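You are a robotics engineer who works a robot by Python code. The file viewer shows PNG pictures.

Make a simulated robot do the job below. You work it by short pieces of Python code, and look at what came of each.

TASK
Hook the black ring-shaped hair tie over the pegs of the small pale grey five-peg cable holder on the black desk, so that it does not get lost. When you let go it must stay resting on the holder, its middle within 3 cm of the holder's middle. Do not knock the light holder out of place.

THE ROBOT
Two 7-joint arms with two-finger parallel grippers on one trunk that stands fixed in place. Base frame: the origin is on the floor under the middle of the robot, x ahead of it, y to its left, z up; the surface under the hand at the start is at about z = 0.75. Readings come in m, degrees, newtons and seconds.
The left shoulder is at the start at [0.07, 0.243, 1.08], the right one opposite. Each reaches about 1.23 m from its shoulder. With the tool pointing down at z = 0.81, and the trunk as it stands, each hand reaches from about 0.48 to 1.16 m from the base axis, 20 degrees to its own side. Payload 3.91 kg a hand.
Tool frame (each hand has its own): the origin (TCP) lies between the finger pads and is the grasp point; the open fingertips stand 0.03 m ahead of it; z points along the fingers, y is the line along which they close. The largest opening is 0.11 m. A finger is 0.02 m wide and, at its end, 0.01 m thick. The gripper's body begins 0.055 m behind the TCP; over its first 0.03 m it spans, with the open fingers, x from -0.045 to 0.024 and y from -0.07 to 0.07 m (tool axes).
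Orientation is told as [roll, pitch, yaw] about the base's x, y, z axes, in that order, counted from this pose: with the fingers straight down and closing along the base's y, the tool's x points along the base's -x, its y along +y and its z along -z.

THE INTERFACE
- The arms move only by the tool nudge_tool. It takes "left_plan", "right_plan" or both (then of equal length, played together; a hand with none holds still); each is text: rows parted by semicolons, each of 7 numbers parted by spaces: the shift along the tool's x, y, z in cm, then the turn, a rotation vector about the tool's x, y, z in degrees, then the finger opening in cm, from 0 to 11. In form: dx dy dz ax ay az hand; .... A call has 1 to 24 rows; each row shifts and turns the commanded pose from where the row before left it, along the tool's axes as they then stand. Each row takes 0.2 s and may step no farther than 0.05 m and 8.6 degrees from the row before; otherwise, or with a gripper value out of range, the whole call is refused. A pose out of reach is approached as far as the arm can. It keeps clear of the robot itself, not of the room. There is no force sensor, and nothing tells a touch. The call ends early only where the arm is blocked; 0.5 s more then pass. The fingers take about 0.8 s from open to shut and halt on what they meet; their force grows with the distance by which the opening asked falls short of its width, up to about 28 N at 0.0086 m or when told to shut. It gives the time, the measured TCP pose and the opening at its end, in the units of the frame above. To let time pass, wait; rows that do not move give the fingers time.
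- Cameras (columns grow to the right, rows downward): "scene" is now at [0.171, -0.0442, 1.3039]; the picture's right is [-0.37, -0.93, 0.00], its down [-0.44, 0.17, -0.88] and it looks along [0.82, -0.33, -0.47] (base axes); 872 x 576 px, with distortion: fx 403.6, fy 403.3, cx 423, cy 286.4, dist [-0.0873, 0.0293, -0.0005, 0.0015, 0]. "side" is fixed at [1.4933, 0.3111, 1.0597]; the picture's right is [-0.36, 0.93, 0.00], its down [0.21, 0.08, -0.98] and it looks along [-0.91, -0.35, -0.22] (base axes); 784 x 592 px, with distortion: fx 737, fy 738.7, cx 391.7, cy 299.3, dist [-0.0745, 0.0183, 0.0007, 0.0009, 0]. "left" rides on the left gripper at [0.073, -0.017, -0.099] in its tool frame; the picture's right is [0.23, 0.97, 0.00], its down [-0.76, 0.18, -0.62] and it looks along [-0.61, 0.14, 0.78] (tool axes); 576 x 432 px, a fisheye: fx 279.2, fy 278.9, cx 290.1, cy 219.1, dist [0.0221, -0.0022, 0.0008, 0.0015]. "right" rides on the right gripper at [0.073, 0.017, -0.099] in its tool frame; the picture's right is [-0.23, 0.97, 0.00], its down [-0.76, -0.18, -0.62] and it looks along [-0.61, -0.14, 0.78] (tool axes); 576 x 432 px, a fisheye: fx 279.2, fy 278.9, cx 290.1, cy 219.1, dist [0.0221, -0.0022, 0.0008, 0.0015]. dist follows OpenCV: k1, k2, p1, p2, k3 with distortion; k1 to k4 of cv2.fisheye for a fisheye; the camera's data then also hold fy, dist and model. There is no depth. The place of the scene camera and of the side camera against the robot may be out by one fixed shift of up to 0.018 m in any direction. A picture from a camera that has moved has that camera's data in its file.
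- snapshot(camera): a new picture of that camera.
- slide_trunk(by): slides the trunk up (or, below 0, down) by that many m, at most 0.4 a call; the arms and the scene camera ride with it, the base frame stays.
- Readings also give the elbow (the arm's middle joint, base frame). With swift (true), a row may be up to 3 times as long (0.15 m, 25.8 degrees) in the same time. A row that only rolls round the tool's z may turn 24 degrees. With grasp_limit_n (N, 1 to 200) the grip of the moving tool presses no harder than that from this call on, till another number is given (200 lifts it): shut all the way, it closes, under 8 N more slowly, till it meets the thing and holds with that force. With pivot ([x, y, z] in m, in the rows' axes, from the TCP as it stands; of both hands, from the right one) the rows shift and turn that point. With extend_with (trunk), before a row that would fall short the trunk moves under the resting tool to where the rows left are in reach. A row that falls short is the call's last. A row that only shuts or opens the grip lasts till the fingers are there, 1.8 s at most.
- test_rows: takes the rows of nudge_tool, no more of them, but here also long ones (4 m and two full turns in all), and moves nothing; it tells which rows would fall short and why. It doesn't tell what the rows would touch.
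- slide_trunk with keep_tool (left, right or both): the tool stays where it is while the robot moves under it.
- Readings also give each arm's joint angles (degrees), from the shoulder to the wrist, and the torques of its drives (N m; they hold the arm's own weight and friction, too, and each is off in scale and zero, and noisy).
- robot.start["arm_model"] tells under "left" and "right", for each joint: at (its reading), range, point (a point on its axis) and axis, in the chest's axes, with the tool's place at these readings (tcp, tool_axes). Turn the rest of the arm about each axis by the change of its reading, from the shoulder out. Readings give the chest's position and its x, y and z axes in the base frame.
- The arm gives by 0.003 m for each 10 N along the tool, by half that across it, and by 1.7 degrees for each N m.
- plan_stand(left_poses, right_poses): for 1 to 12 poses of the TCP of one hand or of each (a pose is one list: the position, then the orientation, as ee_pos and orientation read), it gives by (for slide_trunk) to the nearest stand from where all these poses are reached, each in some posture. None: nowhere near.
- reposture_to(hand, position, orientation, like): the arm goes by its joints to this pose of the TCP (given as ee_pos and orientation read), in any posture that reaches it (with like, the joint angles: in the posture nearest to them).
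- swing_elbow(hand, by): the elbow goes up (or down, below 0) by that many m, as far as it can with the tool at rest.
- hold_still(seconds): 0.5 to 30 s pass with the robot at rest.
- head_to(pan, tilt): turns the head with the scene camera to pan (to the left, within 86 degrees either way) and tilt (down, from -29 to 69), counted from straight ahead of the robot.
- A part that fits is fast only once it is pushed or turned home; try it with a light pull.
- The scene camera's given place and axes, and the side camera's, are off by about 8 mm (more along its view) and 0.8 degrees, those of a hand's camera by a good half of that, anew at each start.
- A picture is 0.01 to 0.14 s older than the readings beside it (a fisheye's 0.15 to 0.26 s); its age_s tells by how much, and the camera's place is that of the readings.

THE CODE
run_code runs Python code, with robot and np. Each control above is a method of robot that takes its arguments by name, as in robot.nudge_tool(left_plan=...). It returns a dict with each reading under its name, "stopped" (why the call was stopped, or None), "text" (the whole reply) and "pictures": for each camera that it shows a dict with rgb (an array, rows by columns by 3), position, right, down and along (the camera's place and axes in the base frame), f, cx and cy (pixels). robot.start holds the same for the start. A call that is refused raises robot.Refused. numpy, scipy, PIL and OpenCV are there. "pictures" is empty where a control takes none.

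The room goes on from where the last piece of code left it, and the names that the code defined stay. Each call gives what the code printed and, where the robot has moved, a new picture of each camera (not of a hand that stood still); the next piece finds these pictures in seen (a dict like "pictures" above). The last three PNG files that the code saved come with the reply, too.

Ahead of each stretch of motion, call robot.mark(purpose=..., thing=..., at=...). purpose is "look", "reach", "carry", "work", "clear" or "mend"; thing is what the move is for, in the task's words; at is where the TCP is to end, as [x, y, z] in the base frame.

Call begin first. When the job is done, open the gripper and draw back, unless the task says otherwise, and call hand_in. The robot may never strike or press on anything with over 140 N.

Request:
begin()

```text
The code runs in /workdir/runs/start0.
time_s: 0.0
left_ee_pos: [0.8667, 0.3014, 0.9894]
left_orientation: [0.2, 0.1, 0.1]
left_finger_gap: 0.1102
left_joint angles: [73.4, 40.5, -52.2, 88.8, 75.0, -115.5, 40.5]
left_joint torques: [54.62, 2.45, 21.09, 5.72, 0.21, 0.42, -1.23]
left_elbow: [0.4885, 0.5717, 0.9812]
right_ee_pos: [0.6445, -0.3207, 1.0273]
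right_orientation: [0.1, 0.2, 0.1]
right_finger_gap: 0.11
right_joint angles: [72.2, 58.3, -50.6, 119.8, -86.6, 115.2, -121.0]
right_joint torques: [37.65, 9.12, 15.42, -2.17, 0.23, 0.13, 0.04]
right_elbow: [0.3722, -0.6891, 1.0089]
trunk travel left (down, up): [-0.525, 0.415]
chest position: [0.0115, -0.0007, 1.0778]
chest axes: [[1.0, -0.0002, -0.0097], [0.0002, 1.0, 0.0007], [0.0097, -0.0007, 1.0]]
head pan, tilt: [-21.8, 27.5]
at 0 s; pictures: scene, right, left, side
```

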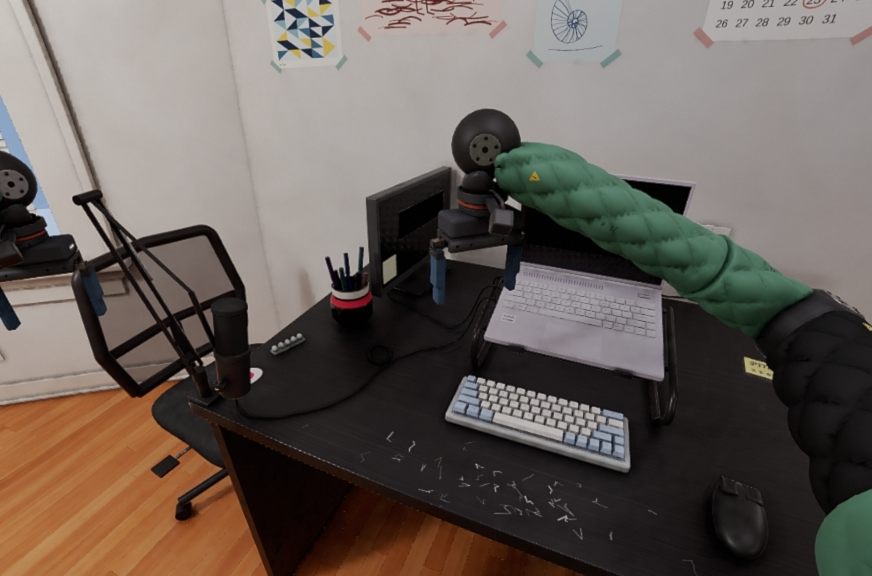

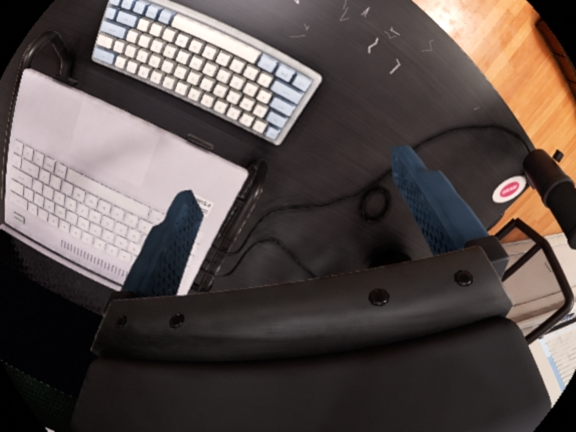

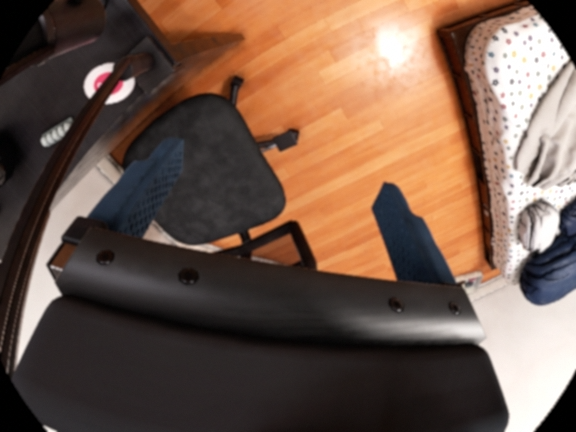

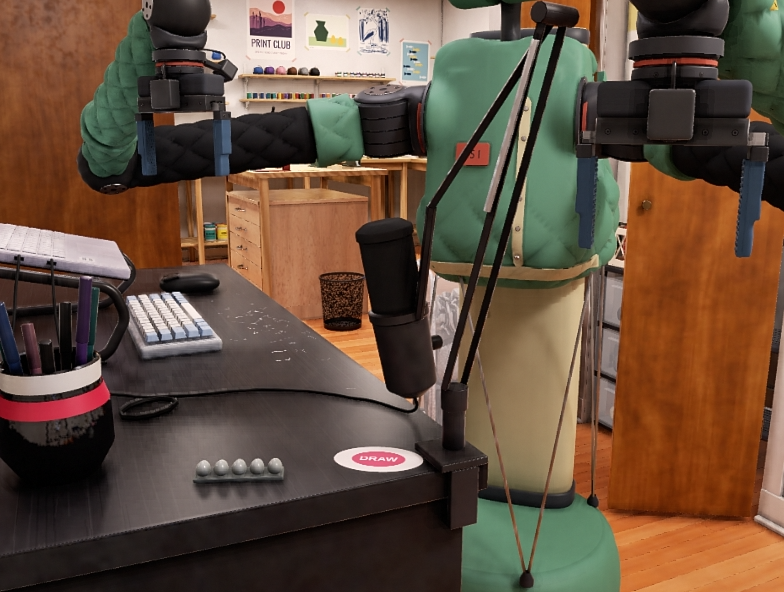

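```python
import cv2, numpy as np
from PIL import Image
S=robot.start
print(S.keys())
P=S['pictures']
for k,p in P.items():
    print(k,{a:(b if a!='rgb' else b.shape) for a,b in p.items()})
def crop(p,x0,y0,x1,y1,s,name,gain=1.0):
    im=p['rgb'][y0:y1,x0:x1].astype(np.float32)/255
    im=np.clip(im,0,1)**(1/gain)
    im=cv2.resize((im*255).astype(np.uint8),None,fx=s,fy=s,interpolation=cv2.INTER_CUBIC)
    Image.fromarray(im).save(name)
crop(P['scene'],250,290,430,400,6,'a.png',1.8)
crop(P['side'],90,360,330,510,5,'b.png',1.8)
crop(P['right'],300,130,480,290,6,'c.png',1.8)
print(S['arm_model'])
```

```text
dict_keys(['stopped', 'text', 'time_s', 'left_ee_pos', 'left_orientation', 'left_finger_gap', 'left_joint angles', 'left_joint torques', 'left_elbow', 'right_ee_pos', 'right_orientation', 'right_finger_gap', 'right_joint angles', 'right_joint torques', 'right_elbow', 'trunk travel left (down, up)', 'chest position', 'chest axes', 'head pan, tilt', 'pictures', 'arm_model'])
scene {'position': array([ 0.171 , -0.0442,  1.3039]), 'right': array([-0.3708, -0.9287,  0.003 ]), 'down': array([-0.4374,  0.1718, -0.8827]), 'along': array([ 0.8193, -0.3286, -0.4699]), 'f': 403.6, 'cx': 423.0, 'cy': 286.4, 'fy': 403.3, 'dist': array([-0.0873,  0.0293, -0.0005,  0.0015,  0.    ]), 'model': 'radial', 'age_s': 0.038, 'rgb': (576, 872, 3)}
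right {'position': array([ 0.5696, -0.3029,  1.1264]), 'right': array([ 0.2283,  0.9736, -0.    ]), 'down': array([ 0.7616, -0.1786,  0.623 ]), 'along': array([ 0.6065, -0.1423, -0.7822]), 'f': 279.2, 'cx': 290.1, 'cy': 219.1, 'fy': 278.9, 'dist': array([ 0.0221, -0.0022,  0.0008,  0.0015]), 'model': 'fisheye', 'age_s': 0.176, 'rgb': (432, 576, 3)}
left {'position': array([0.7942, 0.2866, 1.0876]), 'right': array([-0.2263,  0.9741,  0.0012]), 'down': array([0.7615, 0.1761, 0.6238]), 'along': array([ 0.6073,  0.142 , -0.7817]), 'f': 279.2, 'cx': 290.1, 'cy': 219.1, 'fy': 278.9, 'dist': array([ 0.0221, -0.0022,  0.0008,  0.0015]), 'model': 'fisheye', 'age_s': 0.226, 'rgb': (432, 576, 3)}
side {'position': array([1.4933, 0.3111, 1.0597]), 'right': array([-0.3582,  0.9336,  0.    ]), 'down': array([ 0.2056,  0.0789, -0.9754]), 'along': array([-0.9107, -0.3494, -0.2202]), 'f': 737.0, 'cx': 391.7, 'cy': 299.3, 'fy': 738.7, 'dist': array([-0.0745,  0.0183,  0.0007,  0.0009,  0.    ]), 'model': 'radial', 'age_s': 0.046, 'rgb': (592, 784, 3)}
{'left': {'at': [73.37, 40.47, -52.15, 88.79, 75.0, -115.52, 40.53], 'range': [[-66.0, 170.0], [-23.0, 147.0], [-147.0, 147.0], [2.0, 144.0], [-164.0, 164.0], [-115.0, 115.0], [-172.0, 172.0]], 'point': [[0.0595, 0.1566, 0.0012], [0.0595, 0.2432, 0.0012], [0.1781, 0.3485, -0.0331], [0.4794, 0.5719, -0.0963], [0.6143, 0.5028, -0.0337], [0.8443, 0.3036, 0.1169], [0.8453, 0.3036, 0.0619]], 'axis': [[0.0, -1.0, 0.0007], [0.2769, 0.0006, 0.9609], [-0.731, -0.649, 0.2111], [0.1641, -0.4673, -0.8687], [-0.6777, 0.5866, -0.4435], [-0.65, -0.7599, -0.0119], [-0.0184, 0.0002, 0.9998]], 'slides': [False, False, False, False, False, False, False], 'tcp': [0.8478, 0.3036, -0.0731], 'tool_axes': [[-0.9998, 0.0002, -0.0184], [0.0002, 1.0, -0.0002], [0.0184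, -0.0002, -0.9998]]}, 'right': {'at': [72.21, 58.3, -50.63, 119.84, -86.59, 115.2, -120.99], 'range': [[-66.0, 170.0], [-23.0, 147.0], [-147.0, 147.0], [2.0, 144.0], [-164.0, 164.0], [-115.0, 115.0], [-172.0, 172.0]], 'point': [[0.0595, -0.1551, 0.0014], [0.0595, -0.2418, 0.0015], [0.1409, -0.3798, -0.0237], [0.3612, -0.6869, -0.0672], [0.4656, -0.5828, 0.0047], [0.6212, -0.3193, 0.1518], [0.6222, -0.3194, 0.0968]], 'axis': [[0.0, -1.0, 0.0007], [-0.2963, -0.0006, -0.9551], [0.5019, -0.8509, -0.1551], [-0.2864, -0.3327, 0.8985], [0.4581, 0.776, 0.4334], [-0.857, 0.5151, -0.0163], [0.0184, -0.0011, -0.9998]], 'slides': [False, False, False, False, False, False, False], 'tcp': [0.6247, -0.3196, -0.0382], 'tool_axes': [[-0.9998, 0.0002, -0.0184], [0.0002, 1.0, -0.0011], [0.0184, -0.0011, -0.9998]]}}
at 0 s; pictures: a.png, b.png, c.png
```

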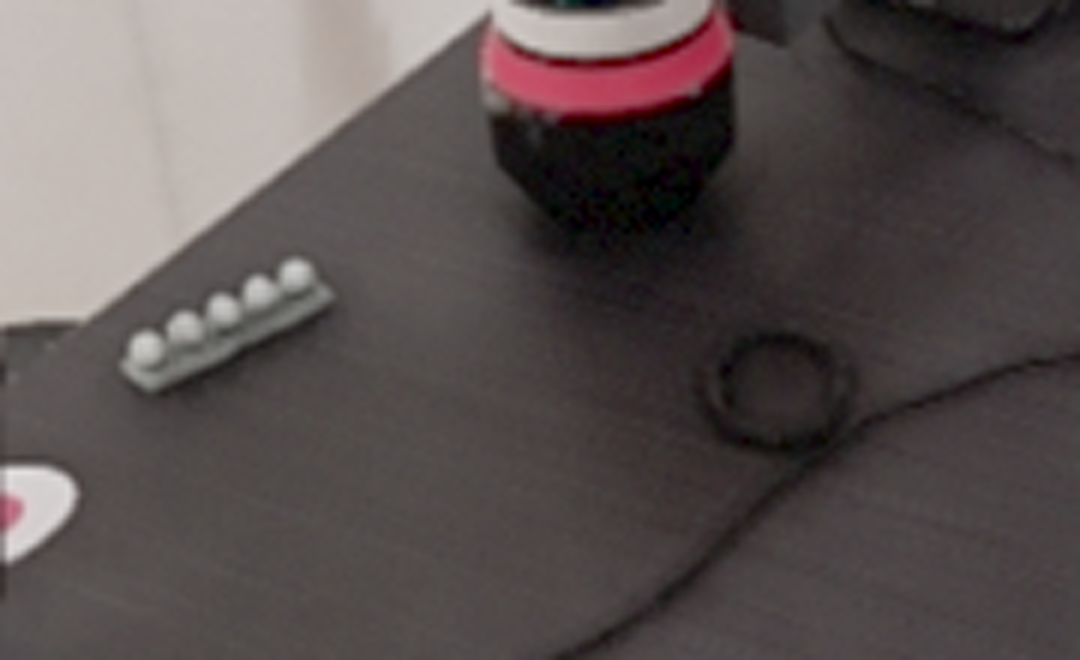

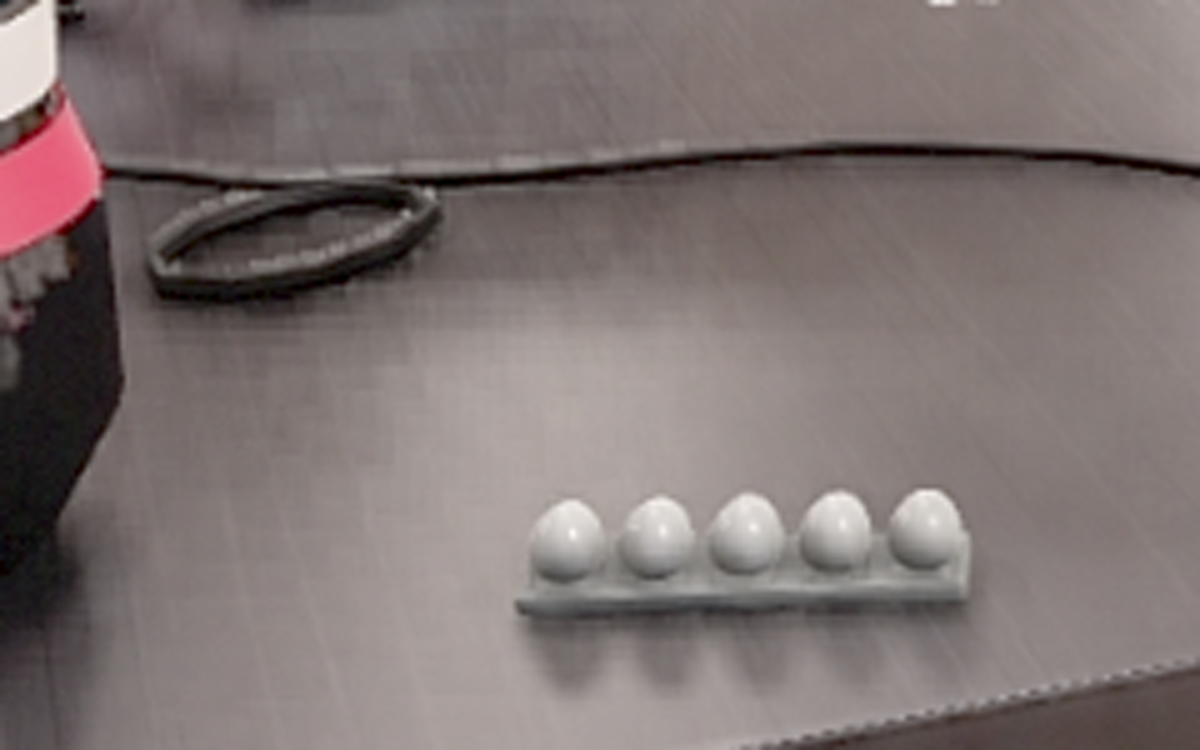

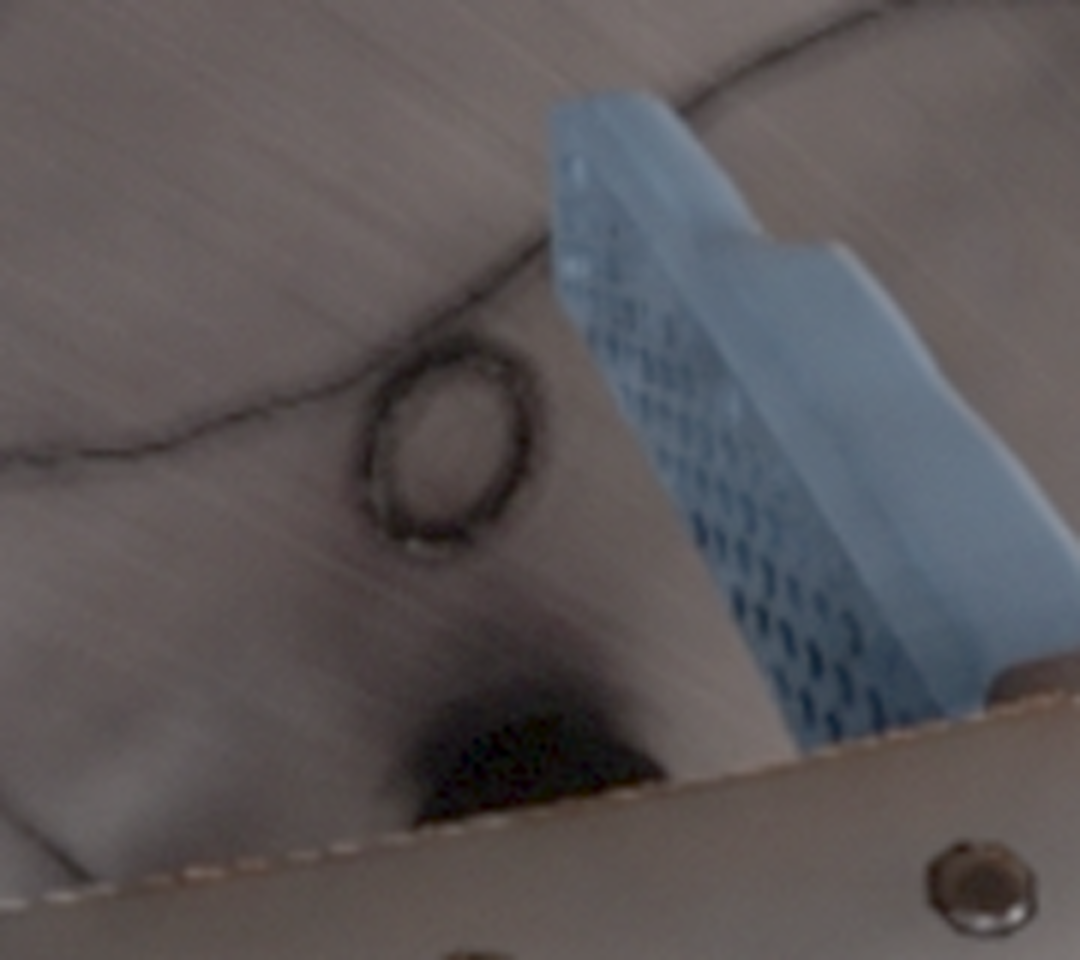

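```python
def ray(p,u,v):
    K=np.array([[p['f'],0,p['cx']],[0,p['fy'],p['cy']],[0,0,1.]])
    pt=np.array([[[u,v]]],dtype=np.float64)
    if p['model']=='fisheye':
        n=cv2.fisheye.undistortPoints(pt,K,np.array(p['dist'],float))[0,0]
    else:
        n=cv2.undistortPointsIter(pt,K,np.array(p['dist'],float),None,None,(3,100,1e-10))[0,0]
    d=n[0]*p['right']+n[1]*p['down']+p['along']
    return np.array(p['position']),d/np.linalg.norm(d)
def proj(p,X):
    X=np.atleast_2d(X)-p['position']
    c=np.stack([X@p['right'],X@p['down'],X@p['along']],1)
    K=np.array([[p['f'],0,p['cx']],[0,p['fy'],p['cy']],[0,0,1.]])
    if p['model']=='fisheye':
        r=np.hypot(c[:,0],c[:,1]); th=np.arctan2(r,c[:,2]); k=p['dist']
        td=th*(1+k[0]*th**2+k[1]*th**4+k[2]*th**6+k[3]*th**8)
        return np.stack([p['cx']+p['f']*td*c[:,0]/r,p['cy']+p['fy']*td*c[:,1]/r],1)
    return cv2.projectPoints(c,np.zeros(3),np.zeros(3),K,np.array(p['dist'],float))[0][:,0]
def onz(p,u,v,z):
    o,d=ray(p,u,v); return o+d*(z-o[2])/d[2]
def tri(*obs):
    A=np.zeros((3,3));b=np.zeros(3);R=[]
    for p,u,v in obs:
        o,d=ray(p,u,v);M=np.eye(3)-np.outer(d,d);A+=M;b+=M@o;R.append((o,M))
    X=np.linalg.solve(A,b)
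    return X,[round(float(np.linalg.norm(M@(X-o))),4) for o,M in R]
np.set_printoptions(precision=4,suppress=True)
sc,sd,rt,lf=P['scene'],P['side'],P['right'],P['left']
def cc(x0,y0,s,u,v): return (x0+(u+.5)/s-.5,y0+(v+.5)/s-.5)
ring_sc=cc(250,290,6,777,390); ring_sd=cc(90,360,5,297,238); ring_rt=cc(300,130,6,448,443)
print('ring',tri((sc,*ring_sc),(sd,*ring_sd),(rt,*ring_rt)))
print(tri((sc,*ring_sc),(sd,*ring_sd)),tri((sd,*ring_sd),(rt,*ring_rt)),tri((sc,*ring_sc),(rt,*ring_rt)))
pegs_sc=[(296,274),(260,292),(223,311),(185,329),(147,348)]
pegs_sd=[(568,541),(657,538),(746,534),(836,531),(926,528)]
for a,b in zip(pegs_sc,pegs_sd):
    print(tri((sc,*cc(250,290,6,*a)),(sd,*cc(90,360,5,*b))))
print('sticker',tri((sd,378,459),(rt,509.5,189.5),(lf,109,83)), tri((rt,509.5,189.5),(lf,109,83)))
print('holder', tri((sc,*cc(250,290,6,223,311)),(sd,*cc(90,360,5,746,534)),(lf,57,132)))
for z in (0.74,0.75,0.76):
    print(z,onz(sc,*ring_sc,z),onz(rt,*ring_rt,z),onz(sd,*ring_sd,z))
crop(P['left'],0,30,180,190,6,'a.png',1.5)
crop(P['scene'],0,100,436,460,3,'b.png',1.5)
```

```text
ring (array([ 0.8616, -0.2233,  0.7563]), [0.0051, 0.0035, 0.0048])
(array([ 0.8655, -0.2209,  0.7581]), [0.0028, 0.0028]) (array([ 0.858 , -0.2274,  0.7559]), [0.0022, 0.0022]) (array([ 0.8638, -0.2219,  0.7523]), [0.0045, 0.0045])
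(array([ 0.988 , -0.0627,  0.7679]), [0.0012, 0.0012])
(array([ 0.9809, -0.0484,  0.7679]), [0.0014, 0.0014])
(array([ 0.9735, -0.034 ,  0.7678]), [0.0017, 0.0017])
(array([ 0.9665, -0.0195,  0.7679]), [0.0017, 0.0017])
(array([ 0.9592, -0.0051,  0.7679]), [0.0017, 0.0017])
sticker (array([0.8861, 0.0636, 0.7521]), [0.0023, 0.002, 0.0019]) (array([0.8875, 0.0637, 0.7493]), [0.0003, 0.0003])
holder (array([ 0.9672, -0.0349,  0.7658]), [0.0047, 0.0042, 0.006])
0.74 [ 0.8854 -0.2242  0.74  ] [ 0.8686 -0.2224  0.74  ] [ 0.8248 -0.2584  0.74  ]
0.75 [ 0.8727 -0.221   0.75  ] [ 0.8609 -0.2245  0.75  ] [ 0.8457 -0.2406  0.75  ]
0.76 [ 0.8601 -0.2178  0.76  ] [ 0.8532 -0.2266  0.76  ] [ 0.8666 -0.2227  0.76  ]
at 0 s; pictures: a.png, b.png
```

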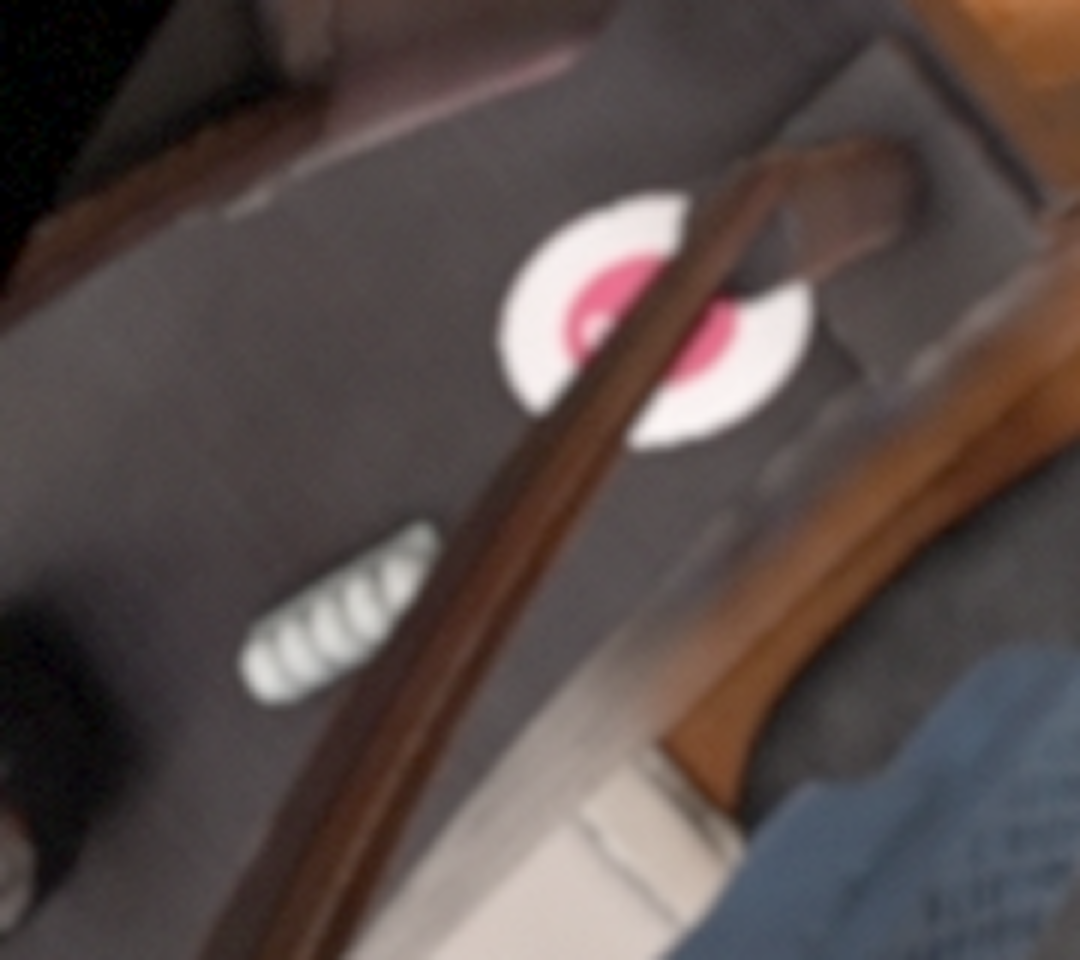

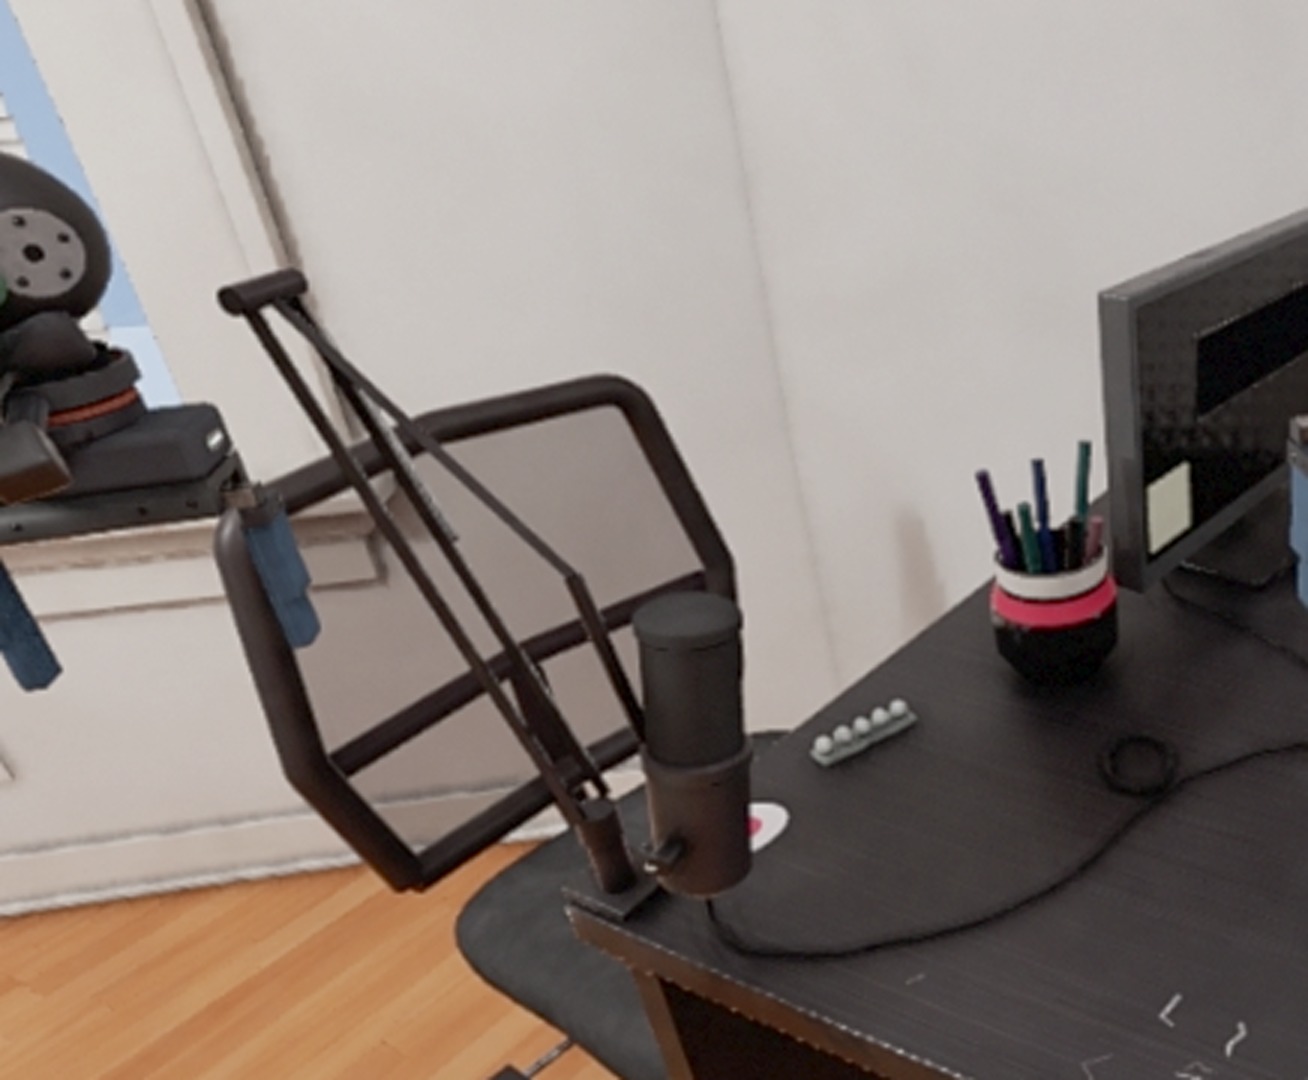

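```python
print('mic top',tri((sc,229,305),(sd,385,226)))
print('mic bottom',tri((sc,236,397),(sd,414,394)))
print('boom top',tri((sc,87,197),(sd,555,14)))
print('boom elbow',tri((sc,191,292),(sd,431,209)))
print('boom base',tri((sc,205,394),(sd,453,446)))
print('purple pen',tri((sc,327.5,257.5),(sd,86,277)))
print('cup rim',tri((sc,350,287),(sd,45,366)))
print('cup base',onz(sc,352,318,0.752),onz(sd,55,470,0.752))
for uv in [(367,197),(379,198),(451,167),(381,297),(446,262)]:
    o,d=ray(sc,*uv); print(uv,[o+d*t for t in (1.0,1.1,1.2,1.3)])
print('laptop corners',tri((sc,484,338),(rt,248,171)),tri((sc,662,379),(rt,24,69)))
print('stand',tri((sc,476,368),(rt,262,163)))
# ring outline
for u,v in [(460,335),(515,360),(535,420),(515,490),(470,540),(420,552),(375,520),(362,460),(380,390),(415,352)]:
    print(onz(rt,*cc(300,130,6,u,v),0.755))
print()
for u,v in [(775,330),(830,345),(852,385),(835,430),(780,452),(720,435),(700,390),(722,348)]:
    print(onz(sc,*cc(250,290,6,u,v),0.758))
print('cable')
for u,v in [(0,460),(150,448),(260,410),(350,380),(420,335),(480,295),(540,245),(700,108),(880,12)]:
    print(onz(rt,*cc(300,130,6,u,v),0.753))
crop(P['side'],110,380,190,430,14,'a.png',1.8)
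crop(P['side'],185,445,295,500,11,'b.png',1.3)
```

```text
mic top (array([0.8124, 0.0437, 0.9689]), [0.001, 0.001])
mic bottom (array([0.7945, 0.0699, 0.7901]), [0.0015, 0.0015])
boom top (array([0.8895, 0.215 , 1.151 ]), [0.0001, 0.0001])
boom elbow (array([0.8393, 0.1001, 0.9906]), [0.0007, 0.0007])
boom base (array([0.854 , 0.132 , 0.7654]), [0.0026, 0.0026])
purple pen (array([ 1.0147, -0.1526,  0.9397]), [0.0016, 0.0016])
cup rim (array([ 1.0229, -0.2002,  0.8545]), [0.0046, 0.0046])
cup base [ 1.0403 -0.1986  0.752 ] [ 1.0177 -0.2128  0.752 ]
(367, 197) [array([ 1.1077, -0.2736,  1.0394]), array([ 1.2014, -0.2965,  1.013 ]), array([ 1.2951, -0.3194,  0.9865]), array([ 1.3887, -0.3424,  0.9601])]
(379, 198) [array([ 1.0996, -0.3011,  1.0362]), array([ 1.1925, -0.3268,  1.0094]), array([ 1.2853, -0.3525,  0.9826]), array([ 1.3782, -0.3782,  0.9558])]
(451, 167) [array([ 1.0544, -0.4693,  1.1065]), array([ 1.1427, -0.5118,  1.0868]), array([ 1.231 , -0.5543,  1.067 ]), array([ 1.3194, -0.5968,  1.0473])]
(381, 297) [array([ 1.0126, -0.2702,  0.8133]), array([ 1.0967, -0.2928,  0.7642]), array([ 1.1809, -0.3154,  0.7152]), array([ 1.265 , -0.338 ,  0.6661])]
(446, 262) [array([ 0.9928, -0.4348,  0.889 ]), array([ 1.075 , -0.4738,  0.8475]), array([ 1.1571, -0.5129,  0.8061]), array([ 1.2393, -0.5519,  0.7646])]
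laptop corners (array([ 0.6953, -0.3768,  0.8714]), [0.0007, 0.0007]) (array([ 0.4863, -0.5952,  0.8681]), [0.0008, 0.0008])
stand (array([ 0.7368, -0.3863,  0.7669]), [0.0029, 0.0029])
[ 0.8219 -0.2204  0.755 ]
[ 0.8331 -0.2053  0.755 ]
[ 0.8546 -0.2     0.755 ]
[ 0.8782 -0.2064  0.755 ]
[ 0.8939 -0.2205  0.755 ]
[ 0.8949 -0.2357  0.755 ]
[ 0.8798 -0.2483  0.755 ]
[ 0.8575 -0.2505  0.755 ]
[ 0.8349 -0.2436  0.755 ]
[ 0.8247 -0.2331  0.755 ]

[ 0.8983 -0.2282  0.758 ]
[ 0.8818 -0.2447  0.758 ]
[ 0.8555 -0.2449  0.758 ]
[ 0.8328 -0.2312  0.758 ]
[ 0.828  -0.2094  0.758 ]
[ 0.8449 -0.1921  0.758 ]
[ 0.8728 -0.1922  0.758 ]
[ 0.8946 -0.2064  0.758 ]
cable
[ 0.8363 -0.3494  0.753 ]
[ 0.8416 -0.3083  0.753 ]
[ 0.8357 -0.2768  0.753 ]
[ 0.8313 -0.2513  0.753 ]
[ 0.8209 -0.231   0.753 ]
[ 0.8117 -0.2137  0.753 ]
[ 0.7996 -0.1965  0.753 ]
[ 0.767  -0.1512  0.753 ]
[ 0.747  -0.0994  0.753 ]
at 0 s; pictures: a.png, b.png
```

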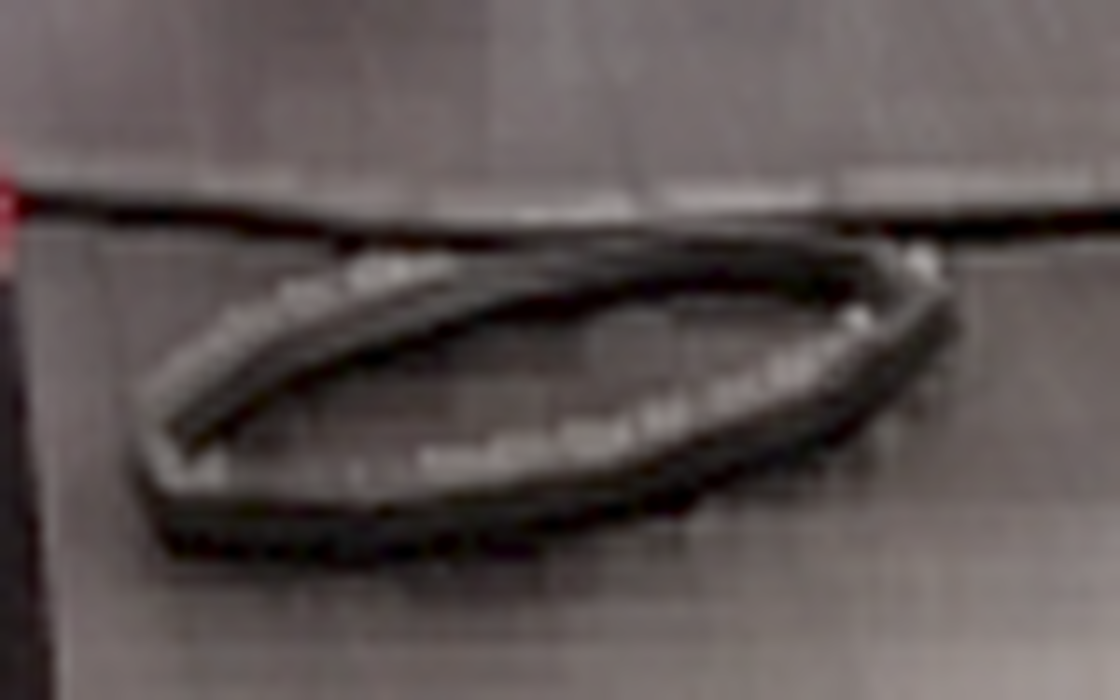

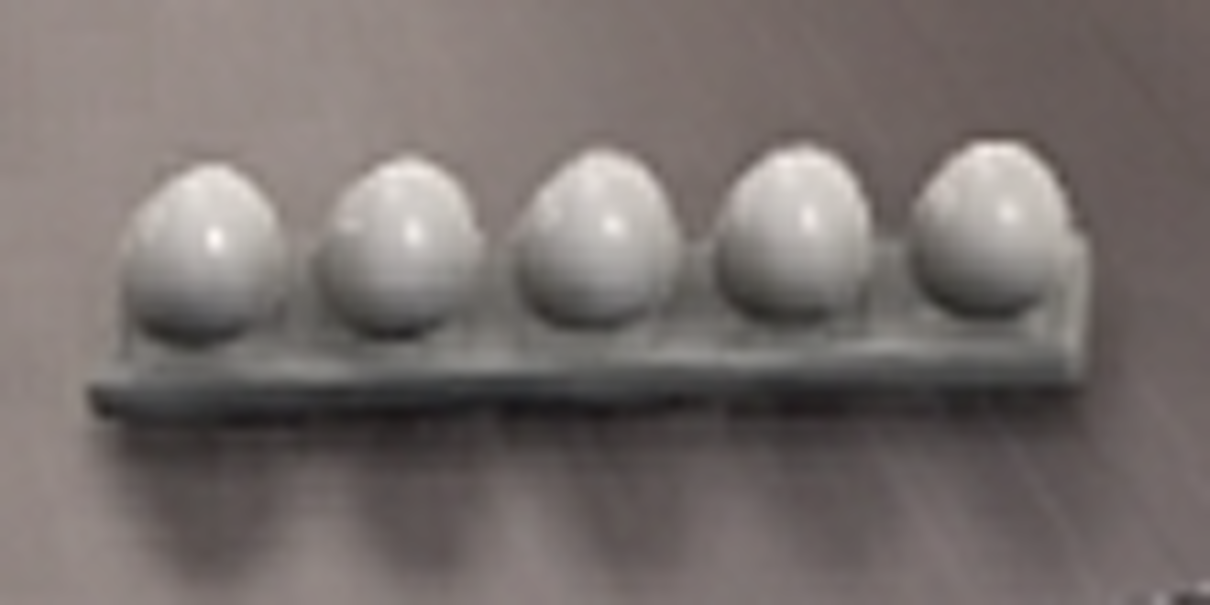

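```python
from scipy.spatial.transform import Rotation as Rot
from scipy.optimize import least_squares
R0=np.diag([-1.,1,-1])
def Rof(o): return Rot.from_euler('xyz',o,degrees=True).as_matrix()@R0
AM=S['arm_model']['right']
def fk(q,st=S):
    C=np.array(st['chest axes']).T; c=np.array(st['chest position'])
    R=np.eye(3);t=np.zeros(3);pts=[]
    for i in range(7):
        a=np.array(AM['axis'][i]);a/=np.linalg.norm(a);p=np.array(AM['point'][i])
        pts.append(c+C@(R@p+t))
        Ri=Rot.from_rotvec(a*np.radians(q[i]-AM['at'][i])).as_matrix()
        t=R@(p-Ri@p)+t;R=R@Ri
    return c+C@(R@np.array(AM['tcp'])+t),C@R@np.array(AM['tool_axes']).T,np.array(pts)
q0=np.array(S['right_joint angles'])
print(fk(q0))
def ik(pos,o,ez,qi):
    def f(q):
        p,R,pts=fk(q)
        return np.r_[p-pos,0.3*Rot.from_matrix(R@Rof(o).T).as_rotvec(),0.2*(pts[3][2]-ez)]
    r=least_squares(f,qi);return r.x,np.linalg.norm(r.fun)
for pos in ([0.858,-0.225,0.865],[0.858,-0.225,0.782],[0.968,-0.035,0.80]):
    for ez in (1.0,1.1,1.15):
        q,e=ik(np.array(pos),[0,0,-12],ez,q0);print(pos,ez,q.round(1),round(e,4),fk(q)[2][3])
qh,_=ik(np.array([0.856,-0.225,0.865]),[0,0,-12],1.16,q0)
for s in np.linspace(0,1,7):
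    p,R,pts=fk(q0+(qh-q0)*s);print(p,Rot.from_matrix(R@R0).as_euler('xyz',degrees=True).round(1),pts[3])
print('laptop hinge etc',tri((sc,662,291),(rt,2,225)))
for uv in [(521,264),(695,183),(620,176)]:
    o,d=ray(sc,*uv); print(uv,[o+d*t for t in (0.8,0.9,1.0)])
crop(P['side'],0,200,260,500,4,'a.png',1.5)
```

```text
(array([ 0.636 , -0.3206,  1.0335]), array([[-1.    ,  0.001 ,  0.0089],
       [ 0.001 ,  1.    , -0.    ],
       [-0.0089, -0.    , -1.    ]]), array([[ 0.071 , -0.1558,  1.0785],
       [ 0.071 , -0.2425,  1.0786],
       [ 0.1521, -0.3805,  1.0525],
       [ 0.3719, -0.6876,  1.0066],
       [ 0.4771, -0.5837,  1.0776],
       [ 0.6343, -0.3205,  1.2235],
       [ 0.6348, -0.3206,  1.1685]]))
[0.858, -0.225, 0.865] 1.0 [  78.3   40.7  -75.3   90.2  -98.9   97.  -120.2] 0.0 [ 0.4974 -0.5679  1.    ]
[0.858, -0.225, 0.865] 1.1 [  93.5   41.4  -97.7   90.2  -87.4   84.6 -119.5] 0.0 [ 0.5005 -0.5725  1.1   ]
[0.858, -0.225, 0.865] 1.15 [ 101.    40.  -108.8   90.2  -81.5   78.4 -120.2] 0.0 [ 0.5018 -0.5637  1.15  ]
[0.858, -0.225, 0.782] 1.0 [  79.1   41.   -85.3   89.   -98.1   87.4 -120.2] 0.0 [ 0.496  -0.5697  1.    ]
[0.858, -0.225, 0.782] 1.1 [  94.3   39.7 -108.    89.   -86.3   74.9 -119.7] 0.0 [ 0.5093 -0.5607  1.1   ]
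[0.858, -0.225, 0.782] 1.15 [ 101.4   37.2 -119.1   89.   -79.8   68.4 -120.5] 0.0 [ 0.5157 -0.5441  1.15  ]
[0.968, -0.035, 0.8] 1.0 [  81.    17.1  -83.5   63.2  -99.4   89.6 -122.3] 0.0 [ 0.5929 -0.3664  1.    ]
[0.968, -0.035, 0.8] 1.1 [  93.6   15.9 -108.    63.2  -79.    76.5 -122.5] 0.0 [ 0.6005 -0.3567  1.1   ]
[0.968, -0.035, 0.8] 1.15 [  99.7   13.2 -120.8   63.2  -67.5   69.7 -124.7] 0.0 [ 0.6003 -0.3348  1.15  ]
[ 0.636  -0.3206  1.0335] [-0.  -0.5 -0.1] [ 0.3719 -0.6876  1.0066]
[ 0.6749 -0.2817  1.0045] [2.6 1.9 0. ] [ 0.4017 -0.6683  1.0222]
[ 0.711  -0.248   0.9738] [ 4.   3.8 -0.8] [ 0.4289 -0.648   1.0424]
[ 0.7457 -0.2227  0.9421] [ 4.3  4.8 -2.5] [ 0.4529 -0.6271  1.0666]
[ 0.7805 -0.2089  0.9114] [ 3.6  4.7 -5.1] [ 0.4732 -0.6056  1.0946]
[ 0.8169 -0.2091  0.8844] [ 2.   3.1 -8.4] [ 0.4894 -0.5839  1.1259]
[ 0.856 -0.225  0.865] [  0.  -0. -12.] [ 0.5011 -0.5622  1.16  ]
laptop hinge etc (array([ 0.6413, -0.7559,  0.9222]), [0.0006, 0.0006])
(521, 264) [array([ 0.7556, -0.4824,  0.978 ]), array([ 0.8287, -0.5372,  0.9372]), array([ 0.9018, -0.5919,  0.8965])]
(695, 183) [array([ 0.6043, -0.6999,  1.1547]), array([ 0.6585, -0.7819,  1.136 ]), array([ 0.7126, -0.8639,  1.1173])]
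(620, 176) [array([ 0.6963, -0.6277,  1.1504]), array([ 0.762 , -0.7007,  1.1313]), array([ 0.8276, -0.7736,  1.1121])]
at 0 s; pictures: a.png
```

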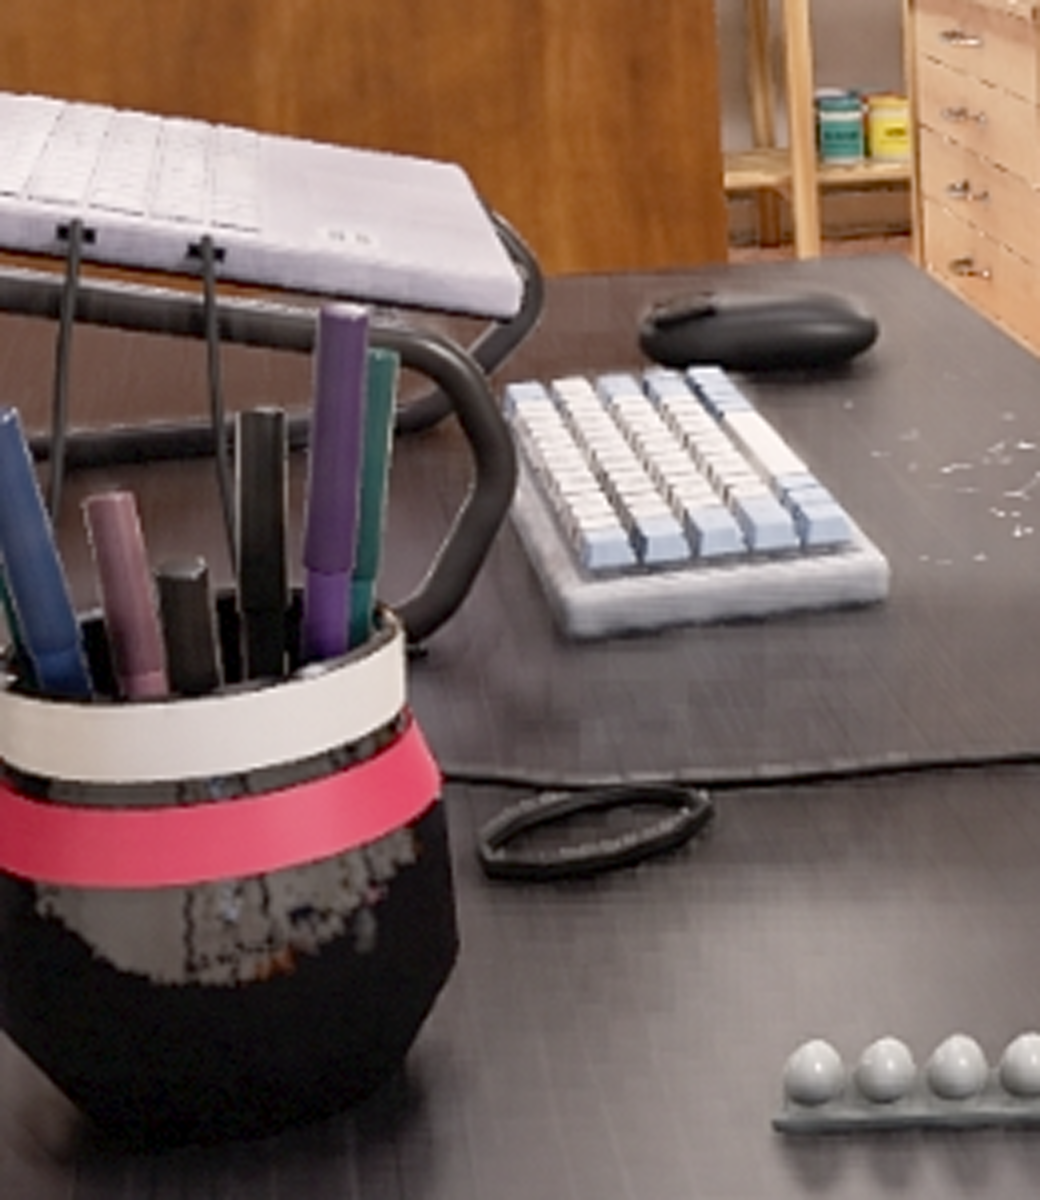

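```python
hov=[0.857,-0.225,0.855]
qh,_=ik(np.array(hov)-[0.008,0,-0.006],[0,0,-12],1.13,q0)
robot.mark(purpose="reach",thing="black hair tie",at=hov)
r=robot.reposture_to(hand="right",position=hov,orientation=[0,0,-12],like=[float(x) for x in qh])
print(r['text'])
```

```text
time_s: 3.1
left_ee_pos: [0.8671, 0.3027, 0.9878]
left_orientation: [0.2, 0.1, 0.1]
left_finger_gap: 0.1102
left_joint angles: [73.3, 40.6, -52.1, 89.1, 75.1, -115.6, 40.7]
left_joint torques: [55.5, 2.25, 21.87, 5.31, 0.24, 0.35, -1.17]
left_elbow: [0.4878, 0.5725, 0.98]
right_ee_pos: [0.8584, -0.2268, 0.8546]
right_orientation: [0.0, 0.1, -12.0]
right_finger_gap: 0.11
right_joint angles: [96.2, 41.9, -101.7, 91.9, -86.0, 81.9, -118.7]
right_joint torques: [52.76, -1.29, 18.38, -3.14, 0.28, 0.26, 0.07]
right_elbow: [0.4948, -0.576, 1.117]
trunk travel left (down, up): [-0.525, 0.415]
chest position: [0.0117, -0.0006, 1.0799]
chest axes: [[0.9999, 0.0, -0.011], [0.0, 1.0, -0.0002], [0.011, 0.0002, 0.9999]]
head pan, tilt: [-21.8, 27.5]
at 3 s; pictures: scene, right, side
```

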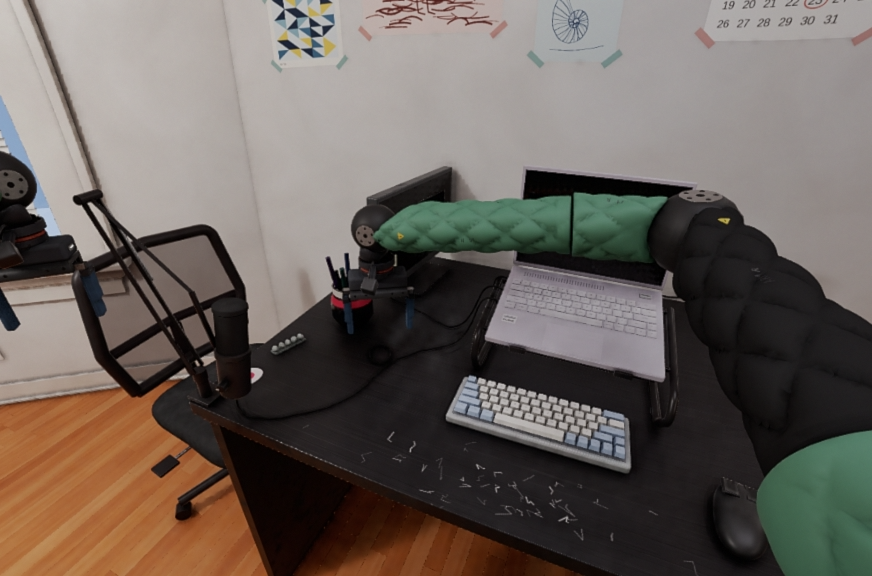

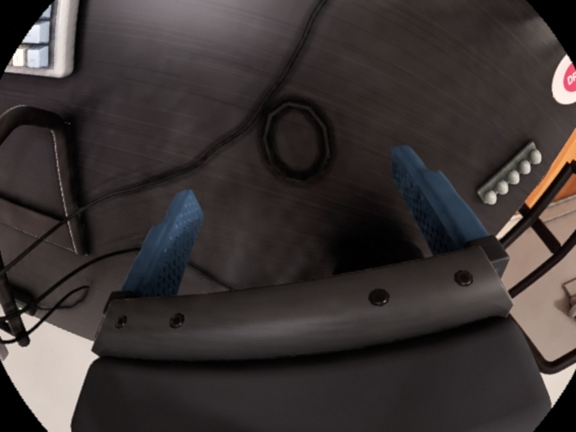

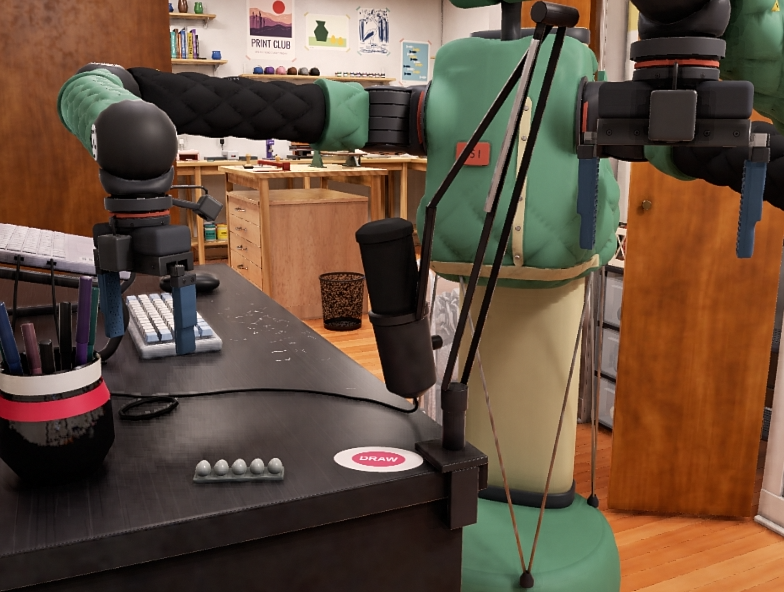

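```python
H={k:dict(v) for k,v in seen.items()}
st1=r
rt1=H['right']
print({a:b for a,b in rt1.items() if a!='rgb'})
crop(rt1,240,80,360,200,9,'a.png',2.0)
crop(rt1,460,40,576,220,7,'b.png',1.3)
crop(H['side'],80,250,240,430,6,'c.png',1.6)
```

```text
{'position': array([ 0.7888, -0.1928,  0.9546]), 'right': array([ 0.4266,  0.9045, -0.0006]), 'down': array([ 0.7077, -0.3334,  0.6229]), 'along': array([ 0.5632, -0.2661, -0.7823]), 'f': 279.2, 'cx': 290.1, 'cy': 219.1, 'fy': 278.9, 'dist': array([ 0.0221, -0.0022,  0.0008,  0.0015]), 'model': 'fisheye', 'age_s': 0.192}
at 3 s; pictures: a.png, b.png, c.png
```

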